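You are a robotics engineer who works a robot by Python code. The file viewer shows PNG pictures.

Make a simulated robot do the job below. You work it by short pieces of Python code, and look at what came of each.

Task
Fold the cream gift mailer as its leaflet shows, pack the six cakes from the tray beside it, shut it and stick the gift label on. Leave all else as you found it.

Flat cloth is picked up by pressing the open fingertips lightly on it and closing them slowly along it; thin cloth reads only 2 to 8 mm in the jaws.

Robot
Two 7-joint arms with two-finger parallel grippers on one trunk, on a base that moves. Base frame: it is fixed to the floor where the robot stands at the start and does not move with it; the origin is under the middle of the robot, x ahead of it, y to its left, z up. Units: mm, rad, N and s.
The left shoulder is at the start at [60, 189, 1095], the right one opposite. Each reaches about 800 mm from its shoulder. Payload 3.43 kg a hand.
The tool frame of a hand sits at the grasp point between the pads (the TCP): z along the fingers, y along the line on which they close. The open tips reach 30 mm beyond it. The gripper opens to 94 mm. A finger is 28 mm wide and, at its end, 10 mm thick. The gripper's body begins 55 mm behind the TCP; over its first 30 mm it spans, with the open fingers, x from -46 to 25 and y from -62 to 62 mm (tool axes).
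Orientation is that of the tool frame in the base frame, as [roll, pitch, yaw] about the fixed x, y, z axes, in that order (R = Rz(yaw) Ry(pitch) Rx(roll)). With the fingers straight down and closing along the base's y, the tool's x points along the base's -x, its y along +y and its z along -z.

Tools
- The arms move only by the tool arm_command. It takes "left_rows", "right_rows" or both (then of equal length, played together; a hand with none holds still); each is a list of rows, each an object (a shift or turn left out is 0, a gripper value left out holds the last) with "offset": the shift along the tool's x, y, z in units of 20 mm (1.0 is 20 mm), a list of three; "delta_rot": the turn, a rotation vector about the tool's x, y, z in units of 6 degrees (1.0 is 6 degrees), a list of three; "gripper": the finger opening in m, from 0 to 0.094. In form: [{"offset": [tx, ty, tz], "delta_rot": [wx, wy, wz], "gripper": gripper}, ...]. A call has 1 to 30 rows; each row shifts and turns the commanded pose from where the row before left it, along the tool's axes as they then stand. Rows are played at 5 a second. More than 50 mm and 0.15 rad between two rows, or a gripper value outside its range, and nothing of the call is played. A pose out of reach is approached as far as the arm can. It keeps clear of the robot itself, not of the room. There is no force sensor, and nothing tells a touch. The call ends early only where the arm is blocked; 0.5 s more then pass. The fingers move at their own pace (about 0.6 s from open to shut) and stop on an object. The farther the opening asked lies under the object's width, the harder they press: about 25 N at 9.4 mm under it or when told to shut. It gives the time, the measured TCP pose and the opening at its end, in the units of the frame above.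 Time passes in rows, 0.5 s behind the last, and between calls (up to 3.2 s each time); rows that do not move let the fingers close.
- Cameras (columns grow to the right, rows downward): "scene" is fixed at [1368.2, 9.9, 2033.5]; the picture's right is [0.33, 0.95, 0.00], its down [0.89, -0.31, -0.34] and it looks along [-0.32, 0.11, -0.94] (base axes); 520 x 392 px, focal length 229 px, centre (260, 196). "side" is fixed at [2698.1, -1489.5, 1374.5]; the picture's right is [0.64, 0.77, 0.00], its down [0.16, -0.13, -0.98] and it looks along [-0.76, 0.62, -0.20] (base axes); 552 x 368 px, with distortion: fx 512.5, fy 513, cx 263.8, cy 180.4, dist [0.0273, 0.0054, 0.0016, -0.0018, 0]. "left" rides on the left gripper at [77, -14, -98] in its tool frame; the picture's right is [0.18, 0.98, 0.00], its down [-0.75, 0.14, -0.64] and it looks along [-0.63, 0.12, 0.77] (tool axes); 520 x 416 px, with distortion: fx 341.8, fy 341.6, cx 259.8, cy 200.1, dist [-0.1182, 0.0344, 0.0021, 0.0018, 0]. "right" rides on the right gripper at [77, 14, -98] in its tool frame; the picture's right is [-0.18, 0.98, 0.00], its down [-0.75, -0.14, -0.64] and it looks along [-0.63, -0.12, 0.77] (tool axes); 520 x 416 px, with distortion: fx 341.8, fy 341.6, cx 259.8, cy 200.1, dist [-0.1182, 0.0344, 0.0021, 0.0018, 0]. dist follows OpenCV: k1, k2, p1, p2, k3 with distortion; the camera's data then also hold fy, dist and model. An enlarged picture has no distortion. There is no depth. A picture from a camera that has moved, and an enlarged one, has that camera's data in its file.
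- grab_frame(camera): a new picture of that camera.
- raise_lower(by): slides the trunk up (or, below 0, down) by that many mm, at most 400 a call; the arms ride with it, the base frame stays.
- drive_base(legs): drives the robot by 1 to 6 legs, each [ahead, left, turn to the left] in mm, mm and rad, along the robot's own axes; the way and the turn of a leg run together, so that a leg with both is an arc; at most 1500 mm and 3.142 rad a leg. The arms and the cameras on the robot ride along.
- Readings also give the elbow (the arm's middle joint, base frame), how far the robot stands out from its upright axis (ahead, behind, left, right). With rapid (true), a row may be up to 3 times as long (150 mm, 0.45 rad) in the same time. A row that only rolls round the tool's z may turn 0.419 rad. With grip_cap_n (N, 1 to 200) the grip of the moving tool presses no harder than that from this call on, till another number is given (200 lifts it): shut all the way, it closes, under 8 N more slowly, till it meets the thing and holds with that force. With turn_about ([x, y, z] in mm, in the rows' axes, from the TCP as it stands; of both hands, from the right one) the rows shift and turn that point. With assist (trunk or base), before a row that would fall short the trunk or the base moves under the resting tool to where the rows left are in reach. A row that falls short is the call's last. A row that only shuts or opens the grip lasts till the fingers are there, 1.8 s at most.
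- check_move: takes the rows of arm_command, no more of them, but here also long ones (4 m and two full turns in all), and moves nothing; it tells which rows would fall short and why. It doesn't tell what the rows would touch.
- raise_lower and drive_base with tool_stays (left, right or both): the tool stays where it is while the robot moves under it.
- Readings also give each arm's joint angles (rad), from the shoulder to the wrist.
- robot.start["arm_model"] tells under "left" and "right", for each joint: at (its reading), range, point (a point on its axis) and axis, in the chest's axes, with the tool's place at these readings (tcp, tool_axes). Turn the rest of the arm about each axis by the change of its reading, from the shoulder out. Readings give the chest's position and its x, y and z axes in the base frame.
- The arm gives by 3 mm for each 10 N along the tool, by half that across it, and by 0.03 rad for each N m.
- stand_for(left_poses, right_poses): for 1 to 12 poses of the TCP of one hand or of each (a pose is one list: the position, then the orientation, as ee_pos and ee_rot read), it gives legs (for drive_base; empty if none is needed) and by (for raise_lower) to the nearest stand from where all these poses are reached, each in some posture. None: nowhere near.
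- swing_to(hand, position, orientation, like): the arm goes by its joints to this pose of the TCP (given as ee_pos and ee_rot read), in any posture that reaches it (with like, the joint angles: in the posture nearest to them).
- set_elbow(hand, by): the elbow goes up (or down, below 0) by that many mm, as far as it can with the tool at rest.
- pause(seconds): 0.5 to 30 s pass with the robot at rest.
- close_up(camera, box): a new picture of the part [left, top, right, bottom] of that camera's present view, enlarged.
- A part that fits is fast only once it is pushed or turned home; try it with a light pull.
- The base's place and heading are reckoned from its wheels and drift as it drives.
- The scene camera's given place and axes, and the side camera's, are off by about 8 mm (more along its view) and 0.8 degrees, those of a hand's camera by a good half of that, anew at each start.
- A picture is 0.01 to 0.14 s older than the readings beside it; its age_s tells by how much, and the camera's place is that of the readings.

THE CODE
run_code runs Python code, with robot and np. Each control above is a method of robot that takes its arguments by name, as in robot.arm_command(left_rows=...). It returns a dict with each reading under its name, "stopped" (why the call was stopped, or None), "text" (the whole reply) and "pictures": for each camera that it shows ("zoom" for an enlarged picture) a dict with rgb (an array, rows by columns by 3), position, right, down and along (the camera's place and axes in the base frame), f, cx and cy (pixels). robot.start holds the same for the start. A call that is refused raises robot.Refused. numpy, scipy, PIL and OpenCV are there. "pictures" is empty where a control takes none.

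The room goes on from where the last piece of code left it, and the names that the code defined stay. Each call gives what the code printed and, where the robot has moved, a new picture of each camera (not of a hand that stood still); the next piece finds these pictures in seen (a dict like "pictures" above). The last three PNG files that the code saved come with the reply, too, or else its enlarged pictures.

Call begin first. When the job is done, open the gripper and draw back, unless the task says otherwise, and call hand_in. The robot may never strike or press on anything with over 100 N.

Request:
begin()

```text
The code runs in /workdir/runs/start0.
t: 0.0
left_ee_pos: [513.7, 107.5, 991.8]
left_ee_rot: [3.14, 0.0, 3.14]
left_gripper_width: 93.9
left_joint angles: [-0.176, 0.618, 0.058, 1.511, 0.0, 0.955, 0.176]
left_elbow: [274.8, 147.8, 1326.3]
right_ee_pos: [361.3, -201.0, 984.6]
right_ee_rot: [-3.14, -0.003, 3.14]
right_gripper_width: 94.0
right_joint angles: [0.038, 0.105, 0.29, 2.1, 0.0, 0.646, -0.038]
right_elbow: [165.7, -192.4, 1383.7]
trunk travel left (down, up): [-667.0, 323.0]
robot x, y, heading: [1.5, -1.7, 0.004]
stands out: [560.0, 260.0, 265.0, 263.0]
chest position: [1.5, -0.6, 1094.9]
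chest axes: [[1.0, 0.0, -0.0016], [0.0, 1.0, 0.0003], [0.0016, -0.0003, 1.0]]
at 0 s; pictures: scene, right, left, side
```

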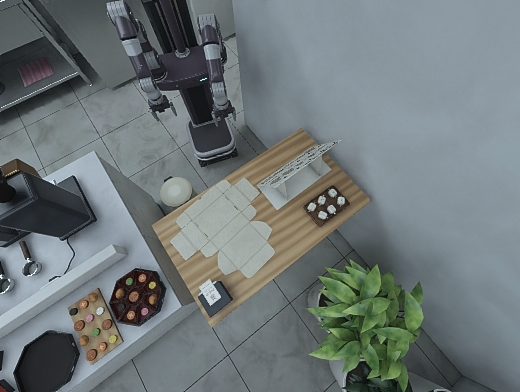

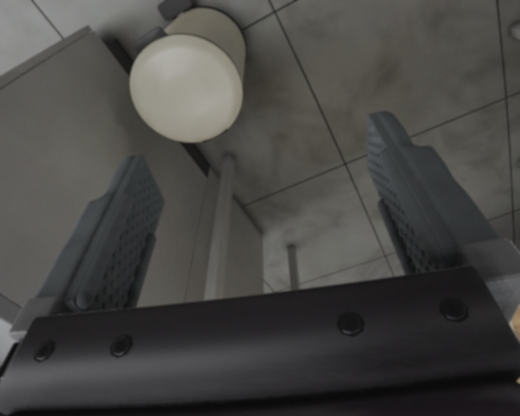

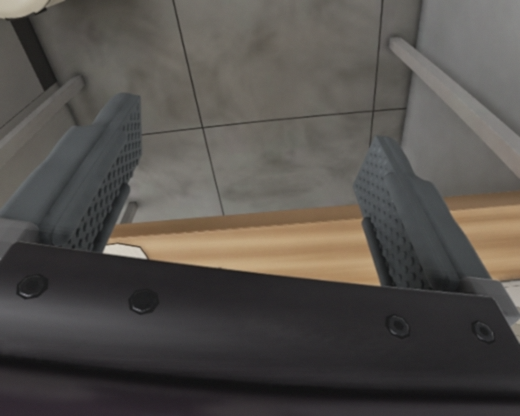

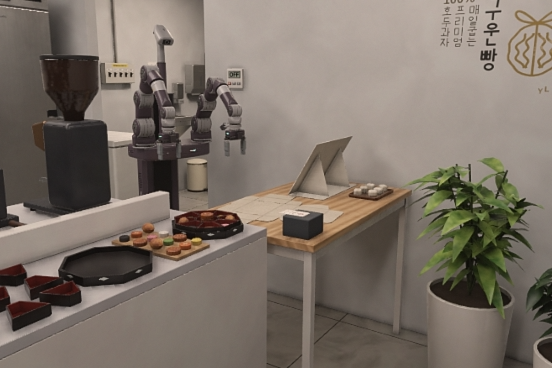

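```python
from PIL import Image
import json, os
print(robot.start.keys())
print(robot.start['arm_model'])
def sv(p,name):
    Image.fromarray(np.asarray(p['rgb']).astype(np.uint8)).save(name)
r=robot.close_up(camera='scene',box=[150,160,290,300])
p=r['pictures']['zoom']; print({k:v for k,v in p.items() if k!='rgb'}, p['rgb'].shape); sv(p,'a.png')
r=robot.close_up(camera='scene',box=[245,115,385,255]); sv(r['pictures']['zoom'],'b.png')
r=robot.close_up(camera='side',box=[200,120,420,270]); sv(r['pictures']['zoom'],'c.png')
print(r['text'])
```

```text
dict_keys(['stopped', 'text', 't', 'left_ee_pos', 'left_ee_rot', 'left_gripper_width', 'left_joint angles', 'left_elbow', 'right_ee_pos', 'right_ee_rot', 'right_gripper_width', 'right_joint angles', 'right_elbow', 'trunk travel left (down, up)', 'robot x, y, heading', 'stands out', 'chest position', 'chest axes', 'pictures', 'arm_model'])
{'left': {'at': [-0.17698, 0.61854, 0.0576, 1.51076, -0.00017, 0.95417, 0.17698], 'range': [[-2.25147, 2.25147], [-0.31416, 2.70526], [-0.45379, 1.65806], [0.03491, 2.56563], [-2.86234, 2.86234], [-2.00713, 0.95993], [-3.00197, 3.00197]], 'point': [[58.4, 189.1, -99.6], [58.2, 189.1, 0.4], [148.6, 173.0, 129.9], [272.9, 150.7, 232.3], [362.2, 134.8, 210.7], [510.1, 108.3, 104.7], [510.3, 108.3, 34.7]], 'axis': [[-0.0016, 0.0003, 1.0], [0.176, 0.9844, 0.0], [0.176, 0.9844, 0.0], [0.176, 0.9844, 0.0], [-0.8043, 0.1438, 0.5765], [0.1761, 0.9844, 0.0002], [-0.0021, 0.0002, 1.0]], 'slides': [False, False, False, False, False, False, False], 'tcp': [510.6, 108.3, -100.3], 'tool_axes': [[-1.0, 0.0, -0.0021], [0.0, 1.0, -0.0002], [0.0021, -0.0002, -1.0]]}, 'right': {'at': [0.03875, 0.1042, 0.29007, 2.1005, 0.0, 0.6463, -0.03892], 'range': [[-2.25147, 2.25147], [-0.31416, 2.70526], [-0.45379, 1.65806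], [0.03491, 2.56563], [-2.86234, 2.86234], [-2.00713, 0.95993], [-3.00197, 3.00197]], 'point': [[58.4, -188.6, -99.5], [58.2, -188.5, 0.5], [74.5, -189.1, 158.5], [167.2, -192.7, 291.9], [247.0, -195.8, 243.9], [358.1, -200.2, 97.3], [358.2, -200.2, 27.3]], 'axis': [[0.0016, -0.0003, -1.0], [0.0388, 0.9992, -0.0002], [0.0388, 0.9992, -0.0002], [0.0388, 0.9992, -0.0002], [0.6035, -0.0236, -0.797], [0.0388, 0.9992, -0.0002], [0.0023, -0.0003, -1.0]], 'slides': [False, False, False, False, False, False, False], 'tcp': [358.5, -200.2, -107.7], 'tool_axes': [[-1.0, -0.0001, -0.0023], [-0.0001, 1.0, -0.0003], [0.0023, -0.0003, -1.0]]}}
{'position': array([1368.2,    9.9, 2033.5]), 'right': array([0.3264, 0.9452, 0.    ]), 'down': array([ 0.8895, -0.3072, -0.3381]), 'along': array([-0.3196,  0.1104, -0.9411]), 'f': 642.4, 'cx': 372.0, 'cy': 100.8, 'age_s': 0.066} (392, 520, 3)
2.49 times; it has an f, cx and cy of its own
at 0 s; pictures: a.png, b.png, c.png
```

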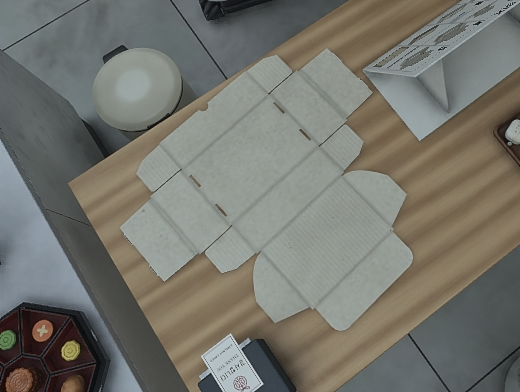

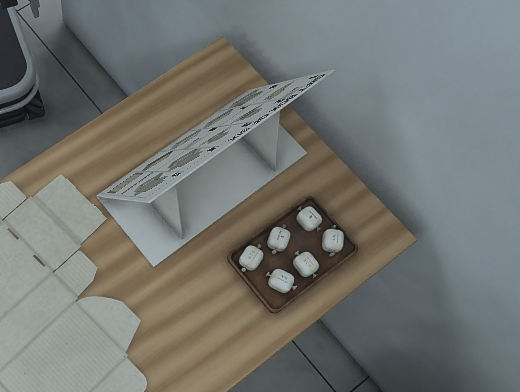

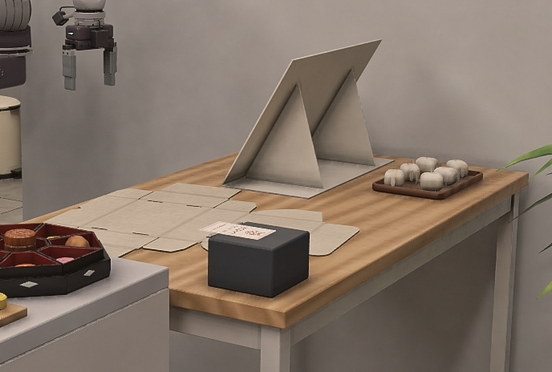

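```python
import cv2
from scipy.spatial.transform import Rotation as Rot
np.set_printoptions(precision=1,suppress=True,linewidth=160)
S=robot.start['pictures']
for k in S: print(k,{a:b for a,b in S[k].items() if a!='rgb'})
def ray(p,u,v):
    fx=p['f']; fy=p.get('fy',fx)
    if p.get('dist') is not None:
        K=np.array([[fx,0,p['cx']],[0,fy,p['cy']],[0,0,1.]])
        x,y=cv2.undistortPoints(np.array([[[u,v]]],float),K,np.array(p['dist'],float))[0,0]
    else:
        x=(u-p['cx'])/fx; y=(v-p['cy'])/fy
    d=np.array(p['along'])+x*np.array(p['right'])+y*np.array(p['down'])
    return np.array(p['position'],float),d/np.linalg.norm(d)
def onz(p,u,v,z):
    o,d=ray(p,u,v); return o+d*(z-o[2])/d[2]
def proj(p,P):
    P=np.atleast_2d(np.array(P,float))-np.array(p['position'])
    x=P@np.array(p['right']); y=P@np.array(p['down']); z=P@np.array(p['along'])
    x=x/z;y=y/z
    if p.get('dist') is not None:
        k1,k2,p1,p2,k3=p['dist']; r2=x*x+y*y; f=1+k1*r2+k2*r2*r2+k3*r2**3
        x,y=x*f+2*p1*x*y+p2*(r2+2*x*x), y*f+p1*(r2+2*y*y)+2*p2*x*y
    return np.c_[x*p['f']+p['cx'],y*p.get('fy',p['f'])+p['cy']]
def tri(*obs):
    A=np.zeros((3,3));b=np.zeros(3);rs=[]
    for p,u,v in obs:
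        o,d=ray(p,u,v);M=np.eye(3)-np.outer(d,d);A+=M;b+=M@o;rs.append((o,M))
    X=np.linalg.solve(A,b); return X,[round(float(np.linalg.norm(M@(X-o))),1) for o,M in rs]
def zoom(cam,box,name=None):
    p=robot.close_up(camera=cam,box=[int(x) for x in box])['pictures']['zoom']
    if name: sv(p,name)
    return p
za=zoom('scene',[150,160,290,300]); zb=zoom('scene',[245,115,385,255]); zc=zoom('side',[200,120,420,270])
print('far left corner',tri((zb,416,239),(zc,528,173)))
print('far right corner',tri((S['scene'],212,328),(zc,284,313)))
print('leaflet top',tri((zb,333,70),(zc,381,40)),tri((zb,150,203),(zc,294,58)))
print('leaflet bottom',tri((zb,97,196),(zc,222,185)))
```

```text
scene {'position': array([1368.2,    9.9, 2033.5]), 'right': array([0.3, 0.9, 0. ]), 'down': array([ 0.9, -0.3, -0.3]), 'along': array([-0.3,  0.1, -0.9]), 'f': 229.4, 'cx': 260.0, 'cy': 196.0, 'age_s': 0.066}
right {'position': array([ 284.9, -186.6, 1082.9]), 'right': array([0.2, 1. , 0. ]), 'down': array([ 0.8, -0.1,  0.6]), 'along': array([ 0.6, -0.1, -0.8]), 'f': 341.8, 'cx': 259.8, 'cy': 200.1, 'fy': 341.6, 'dist': array([-0.1,  0. ,  0. ,  0. ,  0. ]), 'model': 'radial', 'age_s': 0.08}
left {'position': array([ 436.3,   92.6, 1090. ]), 'right': array([-0.2,  1. ,  0. ]), 'down': array([0.8, 0.1, 0.6]), 'along': array([ 0.6,  0.1, -0.8]), 'f': 341.8, 'cx': 259.8, 'cy': 200.1, 'fy': 341.6, 'dist': array([-0.1,  0. ,  0. ,  0. ,  0. ]), 'model': 'radial', 'age_s': 0.063}
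side {'position': array([ 2698.1, -1489.5,  1374.5]), 'right': array([0.6, 0.8, 0. ]), 'down': array([ 0.2, -0.1, -1. ]), 'along': array([-0.8,  0.6, -0.2]), 'f': 512.5, 'cx': 263.8, 'cy': 180.4, 'fy': 513.0, 'dist': array([ 0.,  0.,  0., -0.,  0.]), 'model': 'radial', 'age_s': 0.083}
far left corner (array([1180.3,  747. ,  791.8]), [3.2, 3.2])
far right corner (array([1501.7, -279.9,  794.5]), [2.3, 2.3])
leaflet top (array([ 890.9,  604.4, 1055. ]), [3.9, 3.9]) (array([1025.2,  206.4, 1063.4]), [2.5, 2.5])
leaflet bottom (array([880.4, 160.3, 800.1]), [1.8, 1.8])
at 0 s; pictures: 005_zoom.png, 006_zoom.png, 007_zoom.png
```

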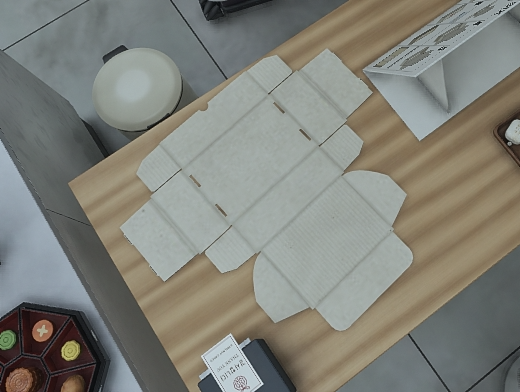

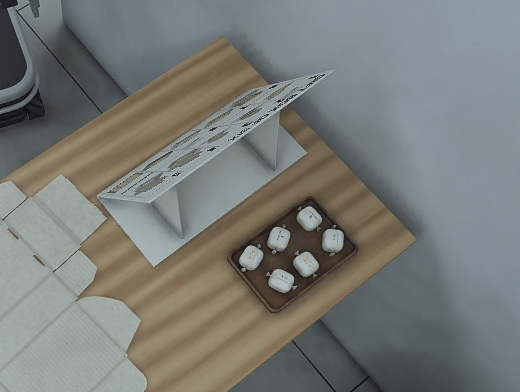

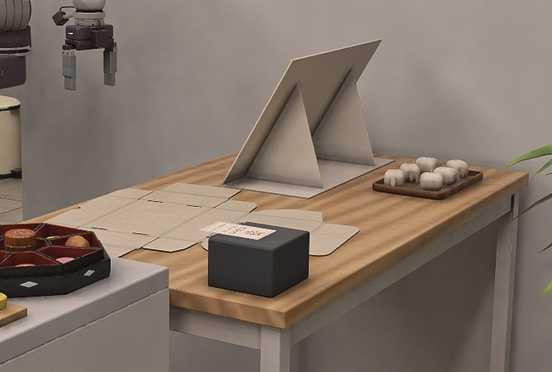

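```python
ZT=793
for n,(p,u,v) in dict(nearR=(za,68,183),nearL=(zb,224,37),farL=(zb,416,239),farR=(S['scene'],212,328)).items(): print(n,onz(p,u,v,ZT))
def ortho(p,c,ang,w,h,s,z):
    # image up = direction ang ; left = +90deg
    f=np.array([np.cos(ang),np.sin(ang),0]); l=np.array([-np.sin(ang),np.cos(ang),0])
    uu,vv=np.meshgrid(np.arange(w),np.arange(h))
    P=np.array([c[0],c[1],z])+((h/2-vv)*s)[...,None]*f+((w/2-uu)*s)[...,None]*l
    q=proj(p,P.reshape(-1,3)).reshape(h,w,2).astype(np.float32)
    dep=(P-np.array(p['position']))@np.array(p['along'])
    q[dep<=0]=-10
    return cv2.remap(np.asarray(p['rgb']).astype(np.uint8),q[...,0],q[...,1],cv2.INTER_CUBIC)
for n,(u,v) in dict(FR=(184,170),FL=(269,95),BL=(320,147),BR=(233,225),lidR=(313,308),lidL=(394,231),sideR=(121,230),sideR2=(164,281),sideL=(327,48),sideL2=(372,92)).items(): print(n,onz(za,u,v,ZT))
print('floor bin', onz(S['scene'],176,190,300), onz(S['scene'],176,190,400))
print(tri((S['scene'],176,189),(S['side'],197,162)))
print('counter corner',onz(S['scene'],96,152,900),onz(S['scene'],197,305,900), tri((S['scene'],184,306),(S['side'],267,230)))
Image.fromarray(ortho(S['scene'],[900,0],0,900,900,2.5,ZT)).save('a.png')
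Image.fromarray(ortho(S['scene'],[700,0],0,900,900,2.5,0)).save('b.png')
```

```text
nearR [ 914.2 -464.2  793. ]
nearL [597.8 562.6 793. ]
farL [1178.1  744.   793. ]
farR [1503.6 -278.6  793. ]
FR [ 963. -243.  793.]
FL [865.7 -40.8 793. ]
BL [1005.8   25.1  793. ]
BR [1099.2 -179.3  793. ]
lidR [1294.2  -79.3  793. ]
lidL [1210.8  108.8  793. ]
sideR [1038.5 -384.3  793. ]
sideR2 [1157.7 -327.6  793. ]
sideL [803.7 104.2 793. ]
sideL2 [928.7 161.7 793. ]
floor bin [ 508.4 -413.4  300. ] [ 558. -389.  400.]
(array([ 814.3, -275.9,  983.4]), [36.8, 36.8])
counter corner [ 432.2 -645.2  900. ] [1382.  -293.8  900. ] (array([1364.5, -372.4,  837.2]), [3.5, 3.5])
at 0 s; pictures: a.png, b.png
```

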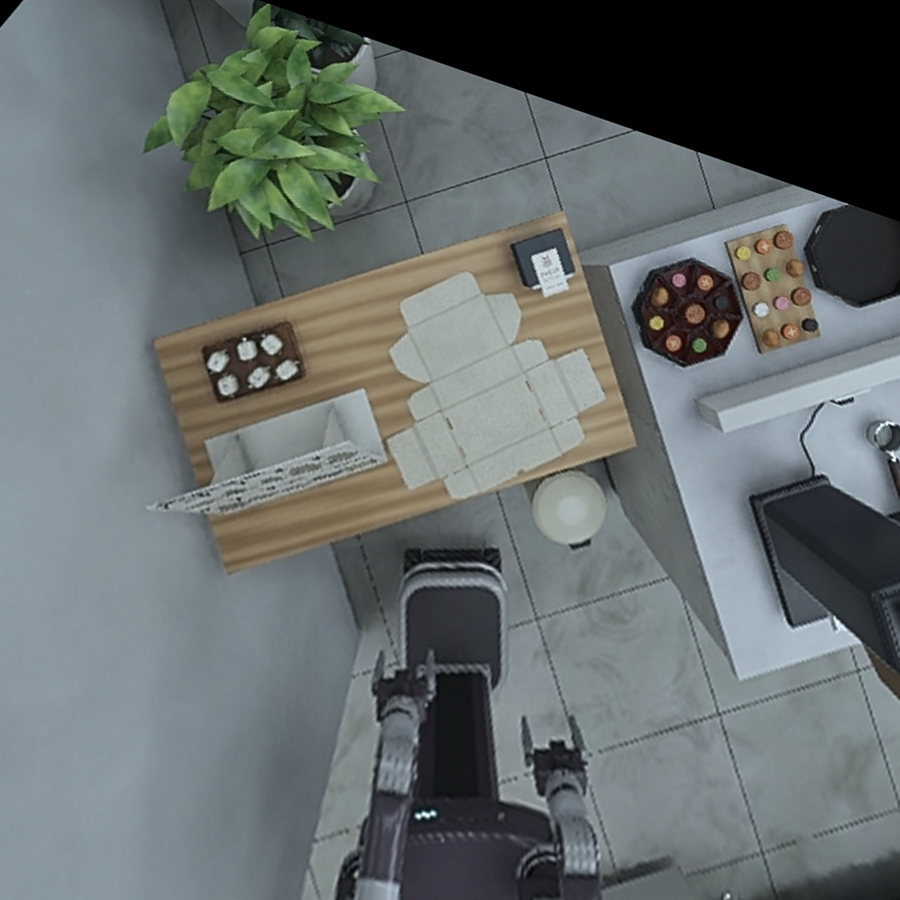

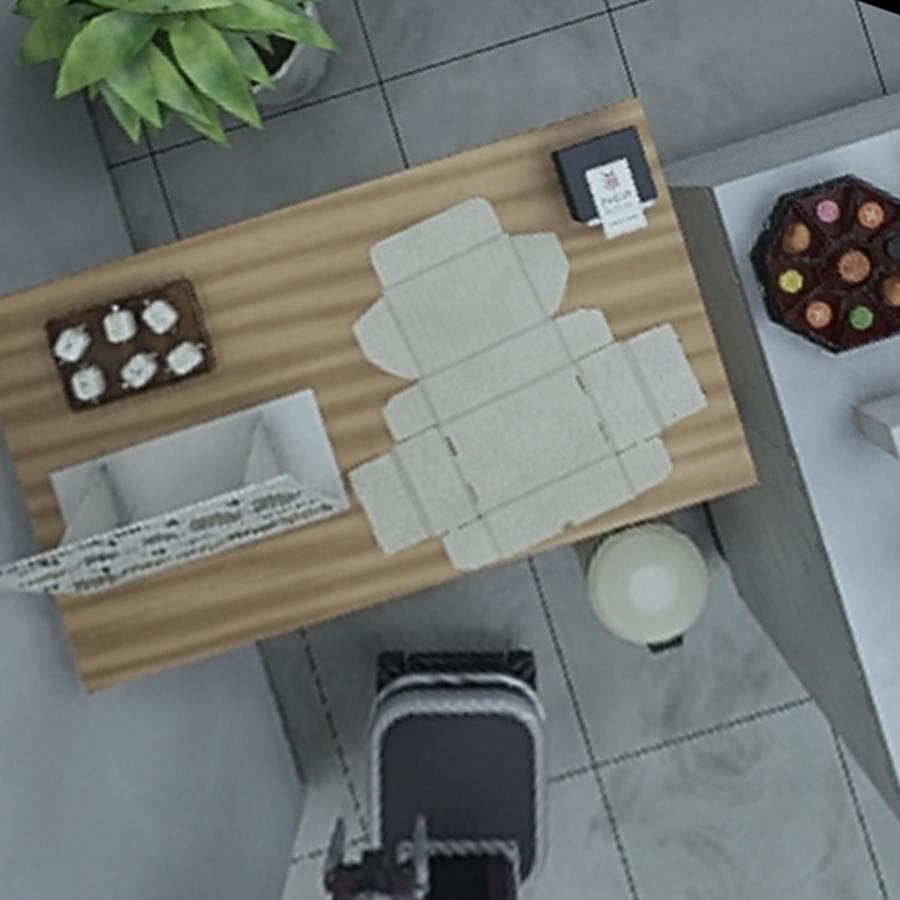

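```python
ST=dict(robot.start)
def upd(r):
    for k,v in r.items():
        if k not in('pictures','text'): ST[k]=v
    return r
def pose(h):
    return np.array(ST[h+'_ee_pos'],float), Rot.from_euler('xyz',ST[h+'_ee_rot']).as_matrix()
def unit(v): v=np.array(v,float); return v/np.linalg.norm(v)
def Rzy(z,y):
    z=unit(z); y=np.array(y,float); y=unit(y-z*(y@z)); return np.c_[np.cross(y,z),y,z]
def Rzx(z,x):
    z=unit(z); x=np.array(x,float); x=unit(x-z*(x@z)); return np.c_[x,np.cross(z,x),z]
def eul(R): return Rot.from_matrix(R).as_euler('xyz').tolist()
def interp(p0,R0,p1,R1,step=30,rstep=0.12,n=None):
    rv=Rot.from_matrix(R0.T@R1).as_rotvec()
    if n is None: n=max(1,int(np.ceil(max(np.linalg.norm(p1-p0)/step,np.linalg.norm(rv)/rstep))))
    return [(p0+(p1-p0)*i/n,R0@Rot.from_rotvec(rv*i/n).as_matrix()) for i in range(1,n+1)]
def mkrows(p,R,path):
    rows=[]
    for w in path:
        q,Q=w[0],w[1]
        row={'offset':(R.T@(q-p)/20).tolist(),'delta_rot':(Rot.from_matrix(R.T@Q).as_rotvec()/np.radians(6)).tolist()}
        if len(w)>2 and w[2] is not None: row['gripper']=float(w[2])/1000
        rows.append(row); p,R=q,Q
    return rows
def show(h):
    print(h,np.array(ST[h+'_ee_pos']),np.round(ST[h+'_ee_rot'],3).tolist(),'g',ST[h+'_gripper_width'],'q',ST[h+'_joint angles'],'t',ST['t'])
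hd=np.radians(17.4); fw=np.array([np.cos(hd),np.sin(hd),0]); lf=np.array([-np.sin(hd),np.cos(hd),0]); up=np.array([0,0,1.])
a=np.radians(54)
R1=Rzy(fw*np.cos(a)-up*np.sin(a),lf); p1=np.array([640,310,1110.])
p,R=pose('left'); rows=mkrows(p,R,interp(p,R,p1,R1))
c=robot.check_move(left_rows=rows); print(c['text'])
r=upd(robot.arm_command(left_rows=rows)); print(r['text']); print(r['pictures'].keys()); print(eul(R1))
```

```text
every row is in reach
t: 2.4
left_ee_pos: [637.7, 312.6, 1110.2]
left_ee_rot: [-3.141, 0.625, -2.831]
left_gripper_width: 93.9
left_joint angles: [0.187, 0.586, 0.002, 1.339, -0.126, 0.593, 0.202]
left_elbow: [259.5, 224.2, 1338.5]
right_ee_pos: [361.2, -200.6, 984.9]
right_ee_rot: [-3.14, -0.003, 3.14]
right_gripper_width: 94.0
right_joint angles: [0.038, 0.105, 0.29, 2.1, 0.0, 0.648, -0.038]
right_elbow: [165.7, -192.4, 1383.7]
left joints allow a turn about the tool's z of: [3.142, -2.793]
trunk travel left (down, up): [-667.0, 323.0]
robot x, y, heading: [1.5, -1.7, 0.004]
stands out: [683.0, 260.0, 376.0, 262.0]
chest position: [1.4, -0.2, 1094.9]
chest axes: [[1.0, 0.0, -0.0016], [0.0, 1.0, -0.0001], [0.0016, 0.0001, 1.0]]
dict_keys([])
[-3.141592653589793, 0.6283185307179591, -2.83790536374278]
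at 2 s; pictures: scene, left, side
```

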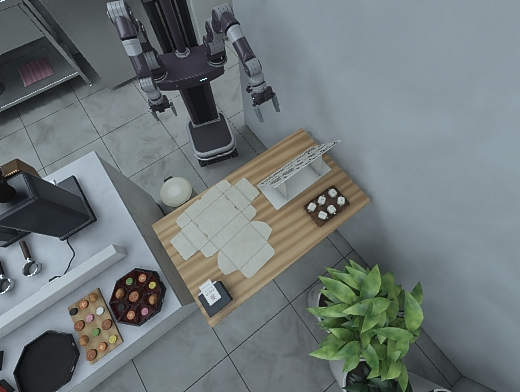

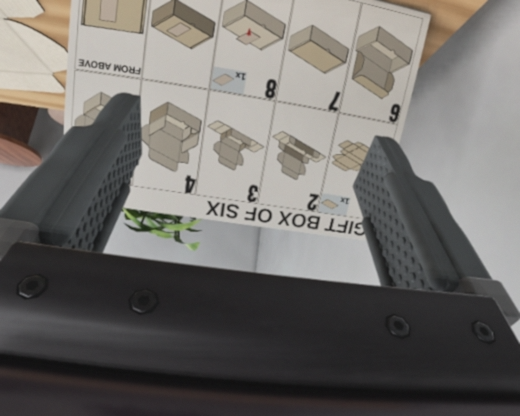

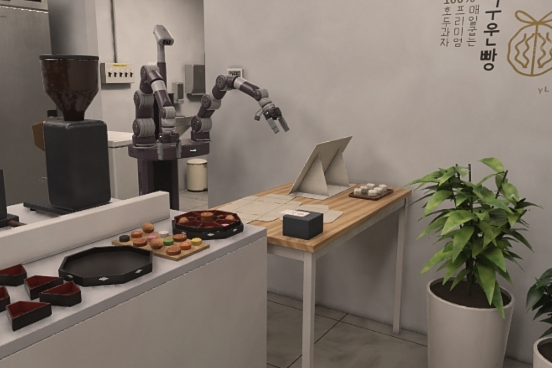

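```python
def svr(p,name,s=2):
    im=Image.fromarray(np.asarray(p['rgb']).astype(np.uint8)).rotate(180)
    im.resize((int(im.width*s),int(im.height*s)),Image.LANCZOS).save(name)
z1=zoom('left',[275,0,425,120]); svr(z1,'a.png')
z2=zoom('left',[140,0,290,120]); svr(z2,'b.png')
z3=zoom('left',[60,0,160,80]); svr(z3,'c.png')
```

```text
at 2 s; pictures: a.png, b.png, c.png
```

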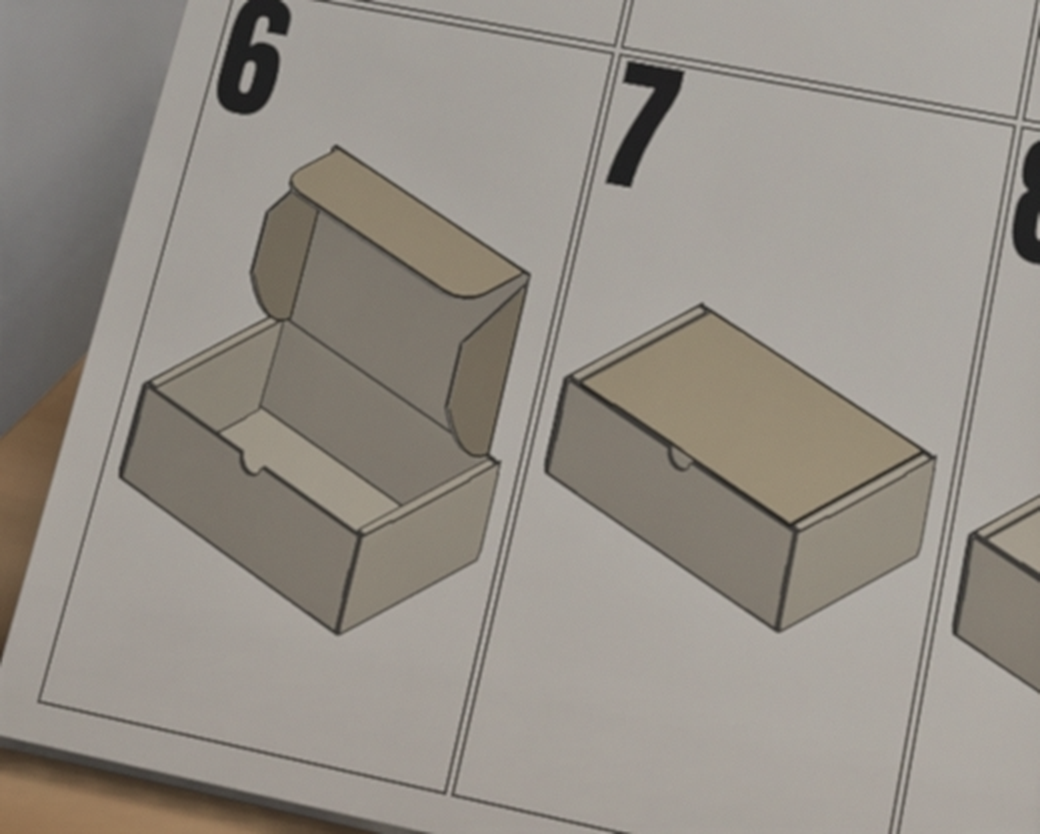

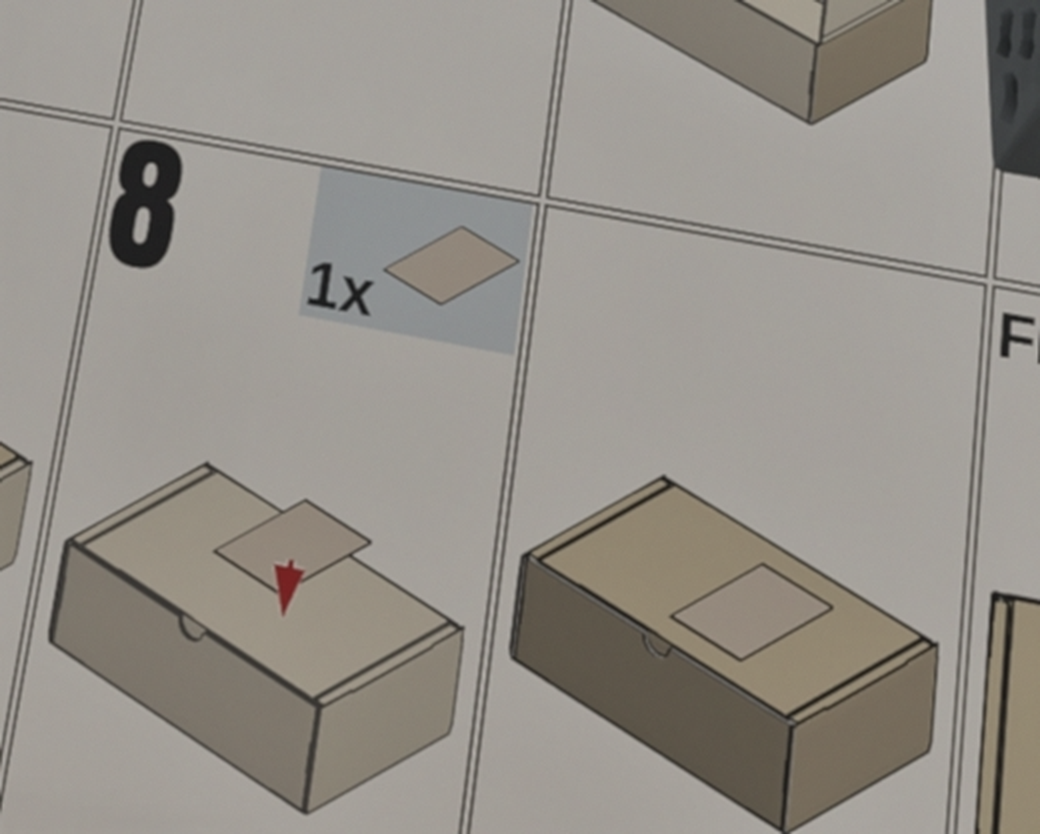

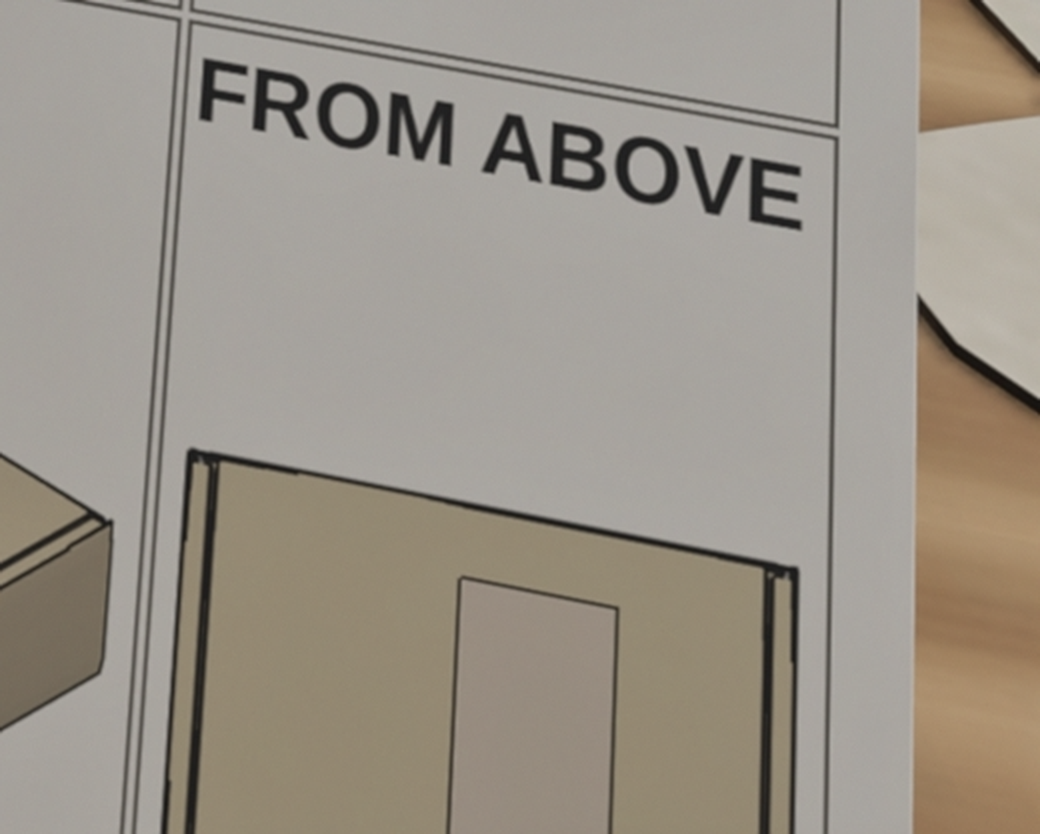

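```python
def mv(h,p1,R1=None,g=None,step=30,rstep=0.12,**kw):
    p,R=pose(h)
    if R1 is None: R1=R
    path=[(a,b,g) for a,b in interp(p,R,np.array(p1,float),R1,step,rstep)]
    rows=mkrows(p,R,path)
    for i in range(0,len(rows),30):
        r=upd(robot.arm_command(**{h+'_rows':rows[i:i+30]},**kw))
        if r['stopped']: print('STOPPED',r['stopped']); break
    show(h); return r
a=np.radians(38)
mv('left',[650,315,1150],Rzy(fw*np.cos(a)-up*np.sin(a),lf))
p=robot.grab_frame(camera='left')['pictures']['left']; svr(p,'a.png')
```

```text
left [ 653.1  312.  1150.9] [-3.133, 0.909, -2.835] g 93.9 q [0.173, 0.461, 0.073, 1.457, -0.386, 0.26, 0.456] t 3.6
at 4 s; pictures: scene, left, side, a.png
```

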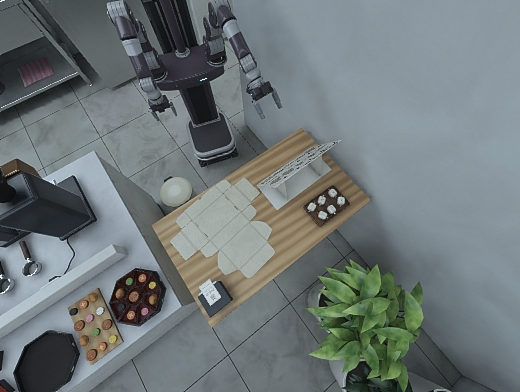

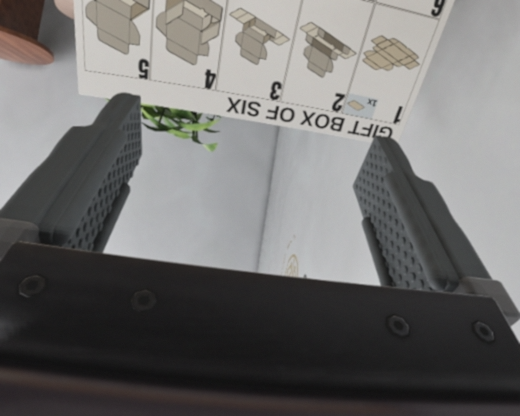

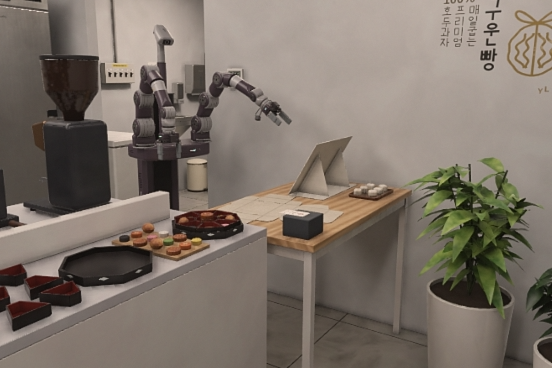

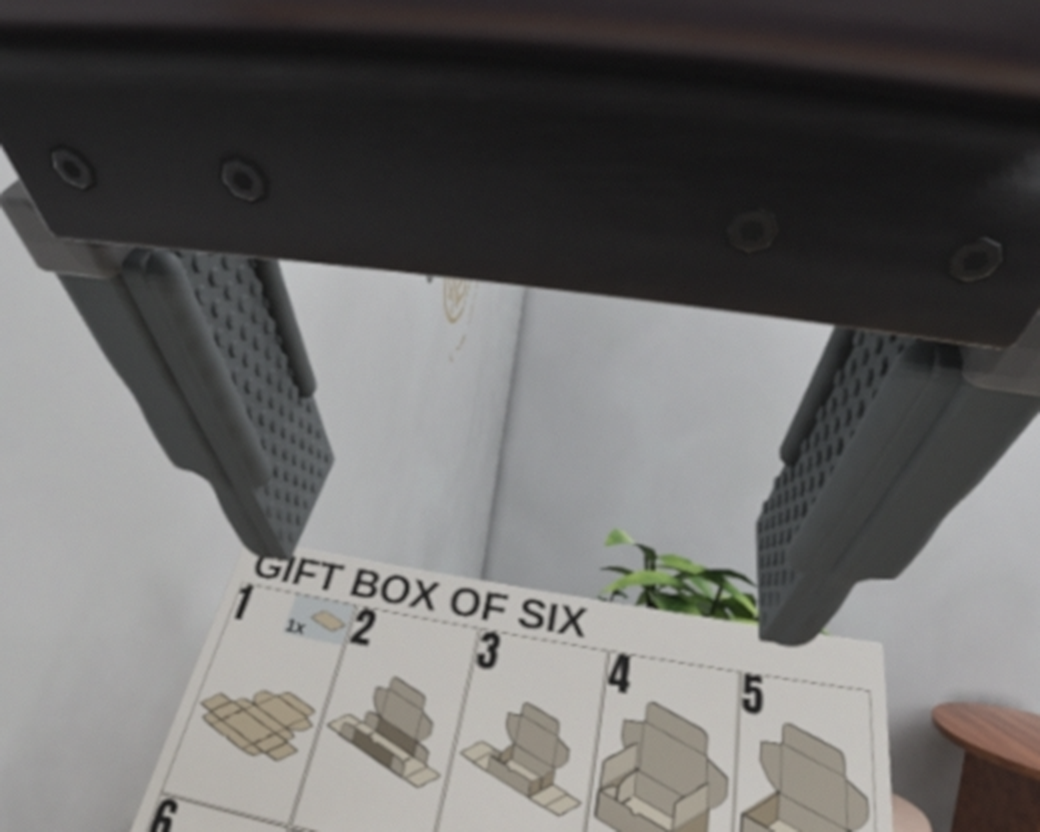

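```python
a=np.radians(44)
mv('left',[660,305,1130],Rzy(fw*np.cos(a)-up*np.sin(a),lf))
p=robot.grab_frame(camera='left')['pictures']['left']
z1=zoom('left',[340,50,440,130]); svr(z1,'a.png')
z2=zoom('left',[275,45,365,117]); svr(z2,'b.png')
z3=zoom('left',[205,35,295,107]); svr(z3,'c.png')
```

```text
left [ 658.3  305.2 1130.9] [3.138, 0.805, -2.844] g 93.9 q [0.157, 0.539, 0.038, 1.384, -0.279, 0.391, 0.358] t 5.0
at 5 s; pictures: scene, left, side, a.png, b.png, c.png
```

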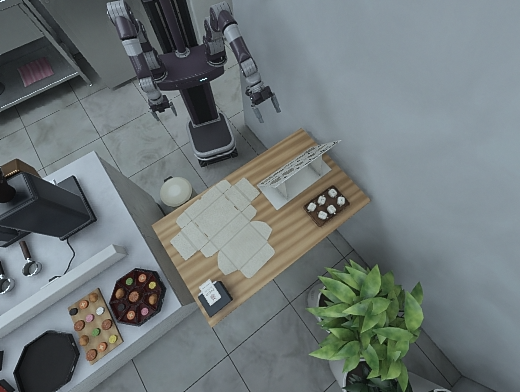

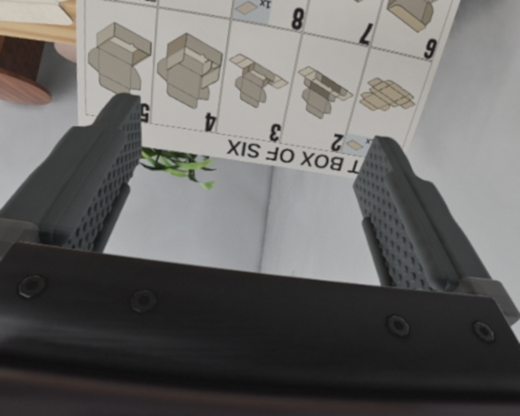

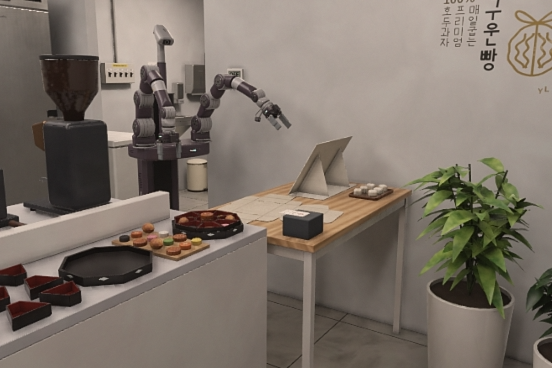

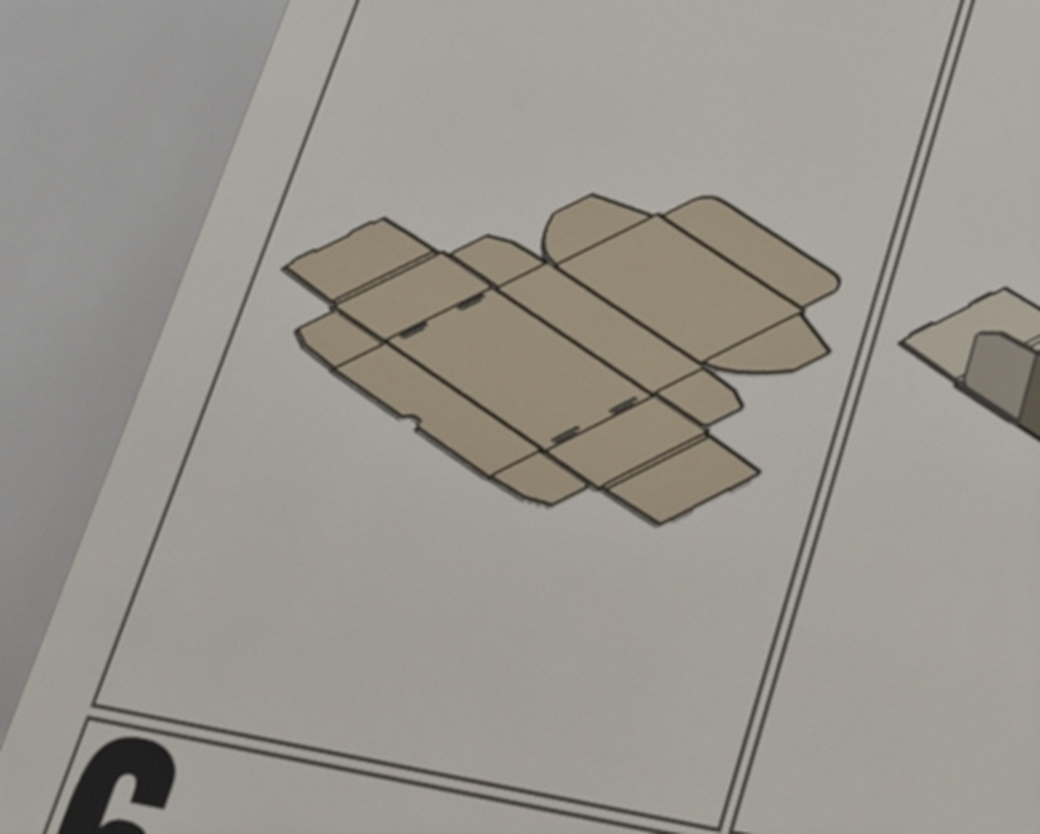

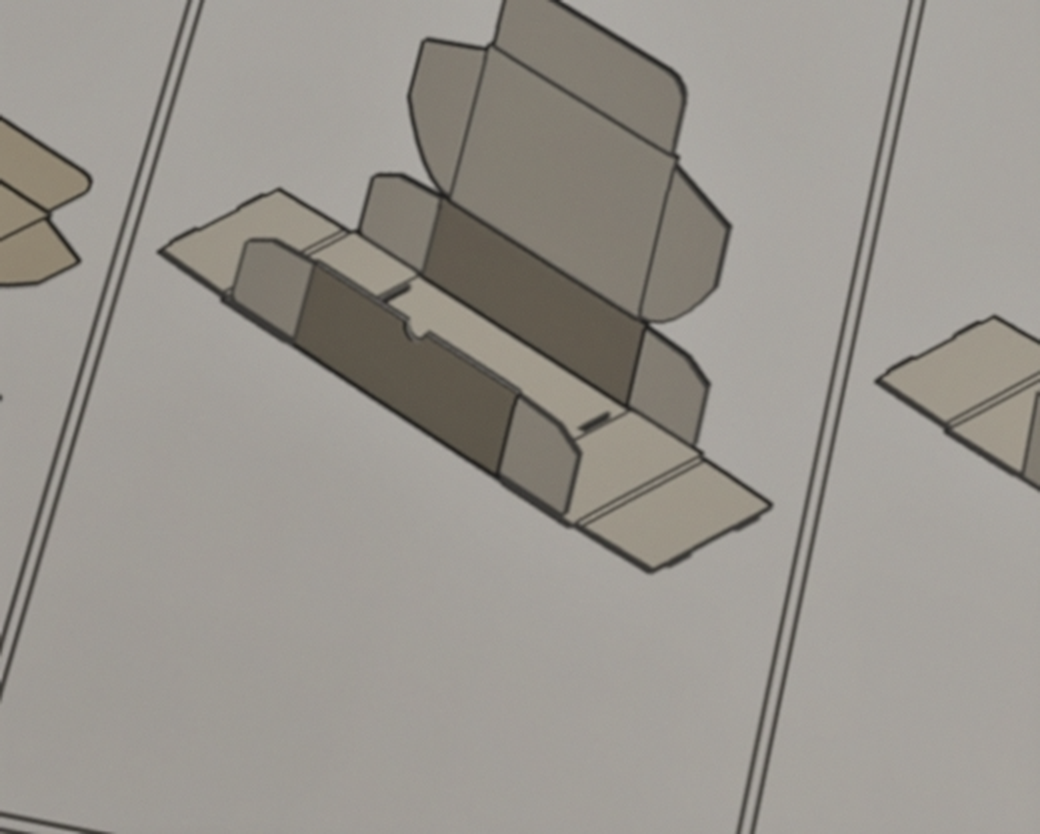

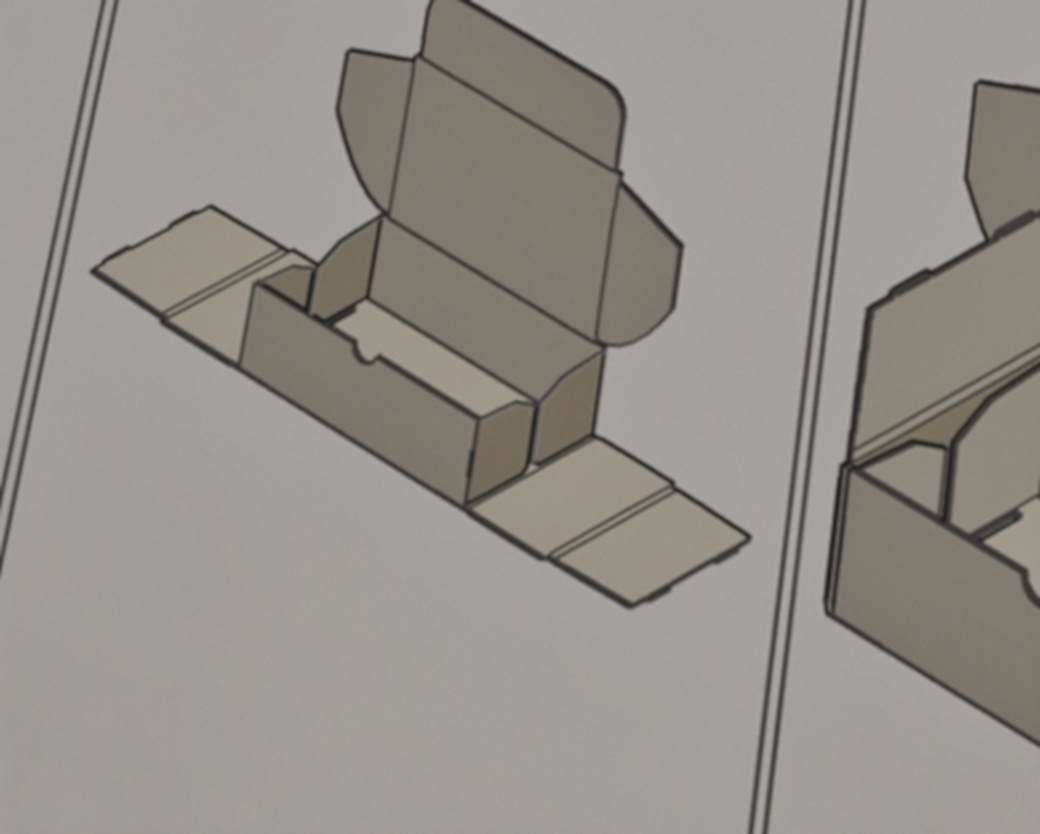

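```python
z1=zoom('left',[140,25,240,115]); svr(z1,'a.png')
z2=zoom('left',[70,12,170,102]); svr(z2,'b.png')
a=np.radians(60)
mv('left',[670,240,1080],Rzy(fw*np.cos(a)-up*np.sin(a),lf))
p=robot.grab_frame(camera='left')['pictures']['left']
z3=zoom('left',[100,10,250,130]); svr(z3,'c.png')
```

```text
left [ 671.   240.1 1077.5] [3.137, 0.519, -2.841] g 93.9 q [0.04, 0.768, -0.028, 1.127, -0.188, 0.778, 0.363] t 6.2
at 6 s; pictures: scene, left, side, a.png, b.png, c.png
```

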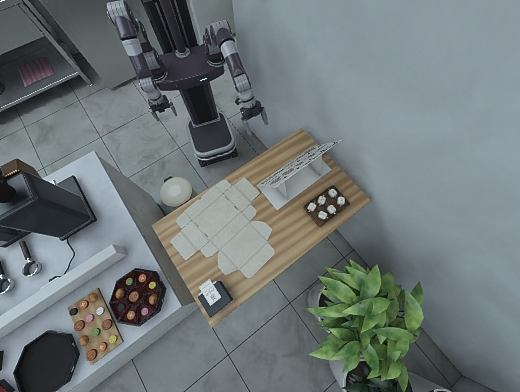

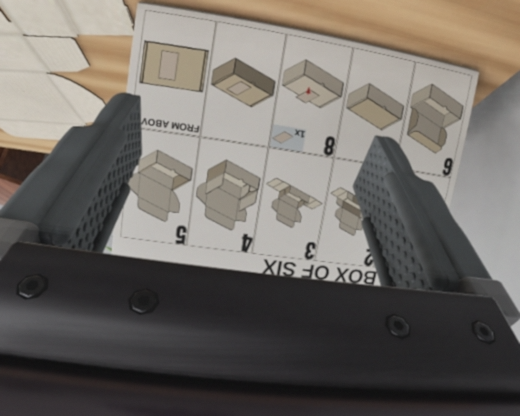

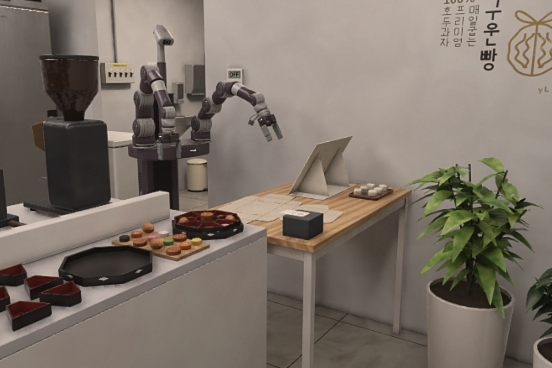

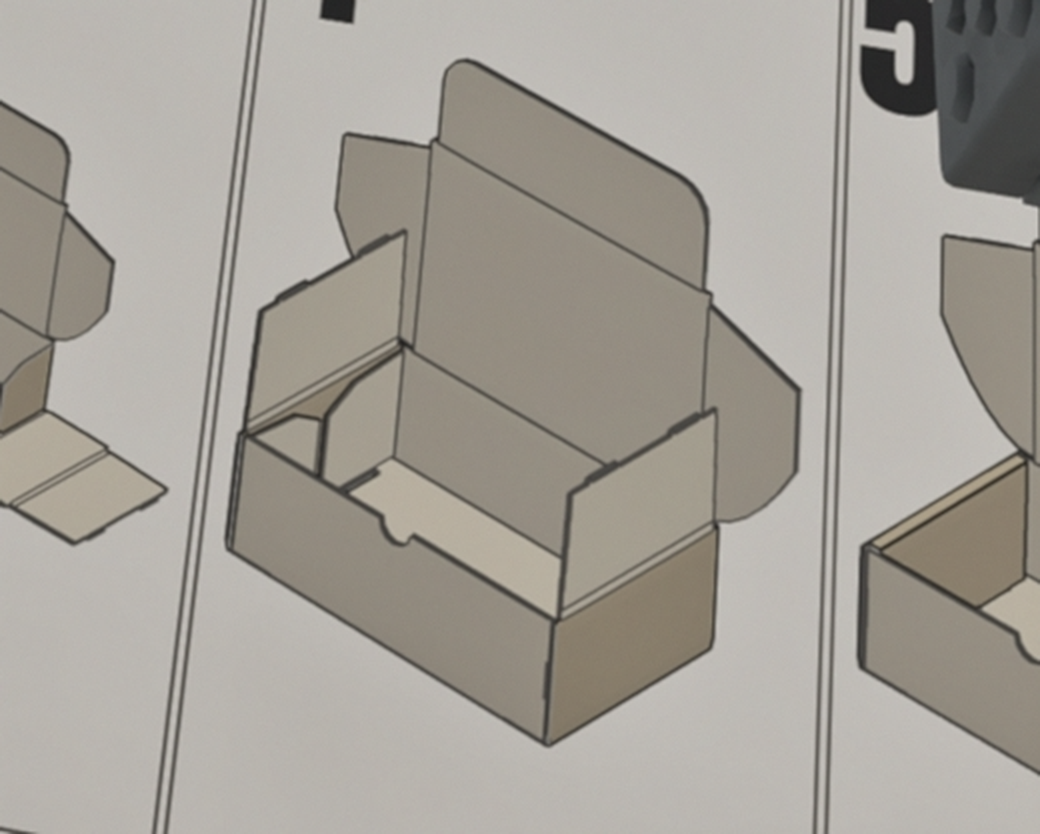

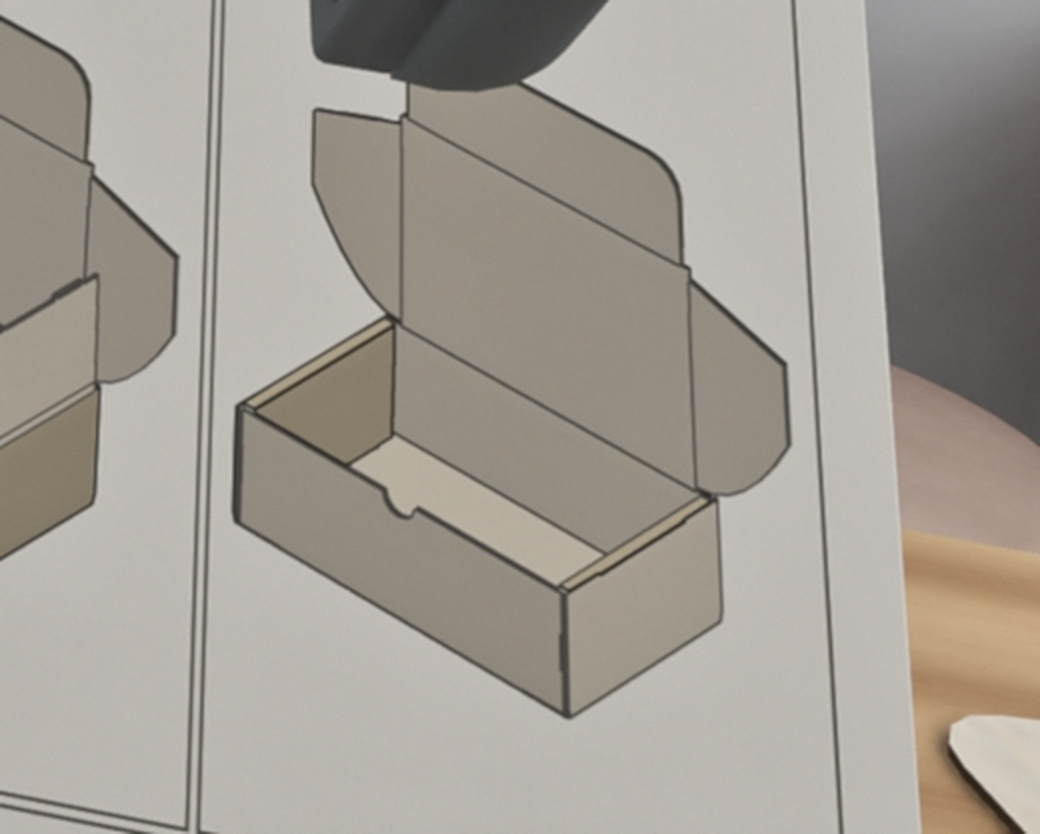

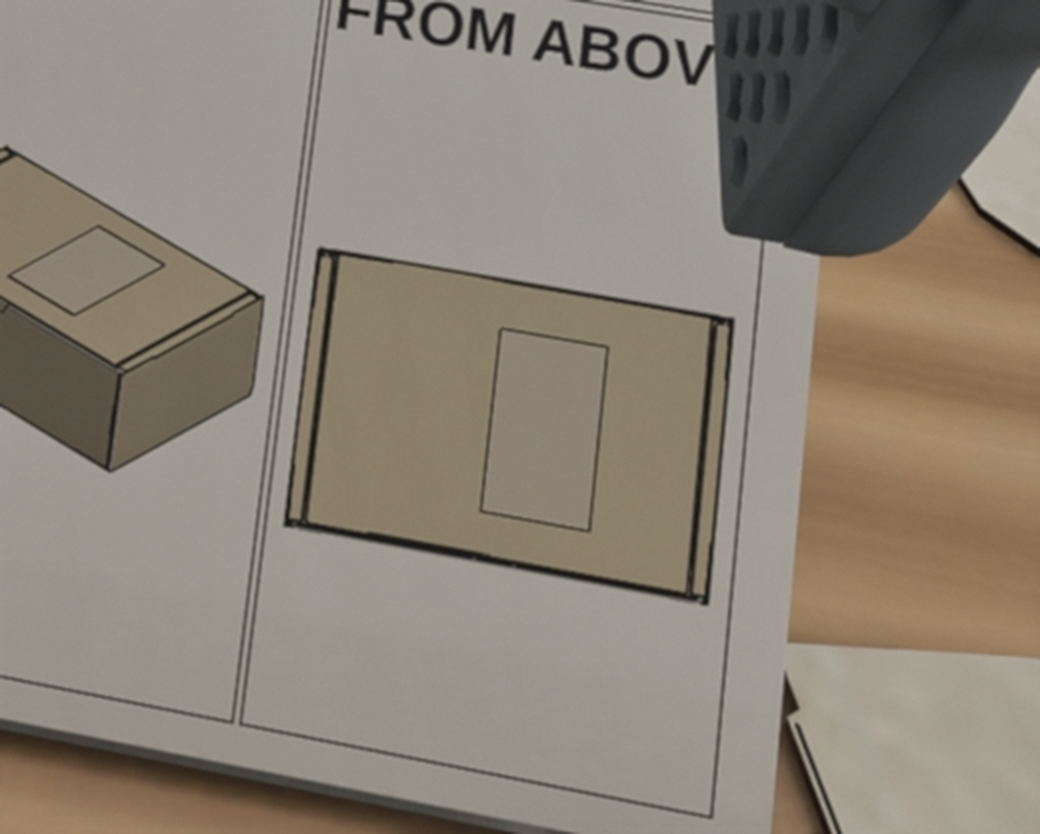

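```python
H=cv2.getPerspectiveTransform(np.float32([[319,249],[733,319],[707,603],[286,524]]),np.float32([[0,0],[1,0],[1,1],[0,1]]))
print(np.round(cv2.perspectiveTransform(np.float32([[[501,328],[608,347],[589,531],[481,511]]]),H),3).tolist())
print('bin',tri((za,136,88),(S['right'],186,88)))
X,_=tri((za,136,88),(S['right'],186,88))
print(onz(za,92,88,X[2]),onz(za,181,88,X[2]))
zz=zoom('scene',[150,90,270,220],'a.png')
zz2=zoom('side',[100,10,320,260],'b.png')
print(robot.grab_frame(camera='right')['pictures'].keys())
```

```text
[[[0.45899999141693115, 0.1720000058412552], [0.7149999737739563, 0.17399999499320984], [0.7139999866485596, 0.8289999961853027], [0.4580000042915344, 0.828000009059906]]]
bin (array([ 539.6, -406. ,  339.5]), [2.4, 2.4])
[ 498.7 -525.8  339.5] [ 580.7 -288.4  339.5]
dict_keys(['right'])
at 6 s; pictures: a.png, b.png
```

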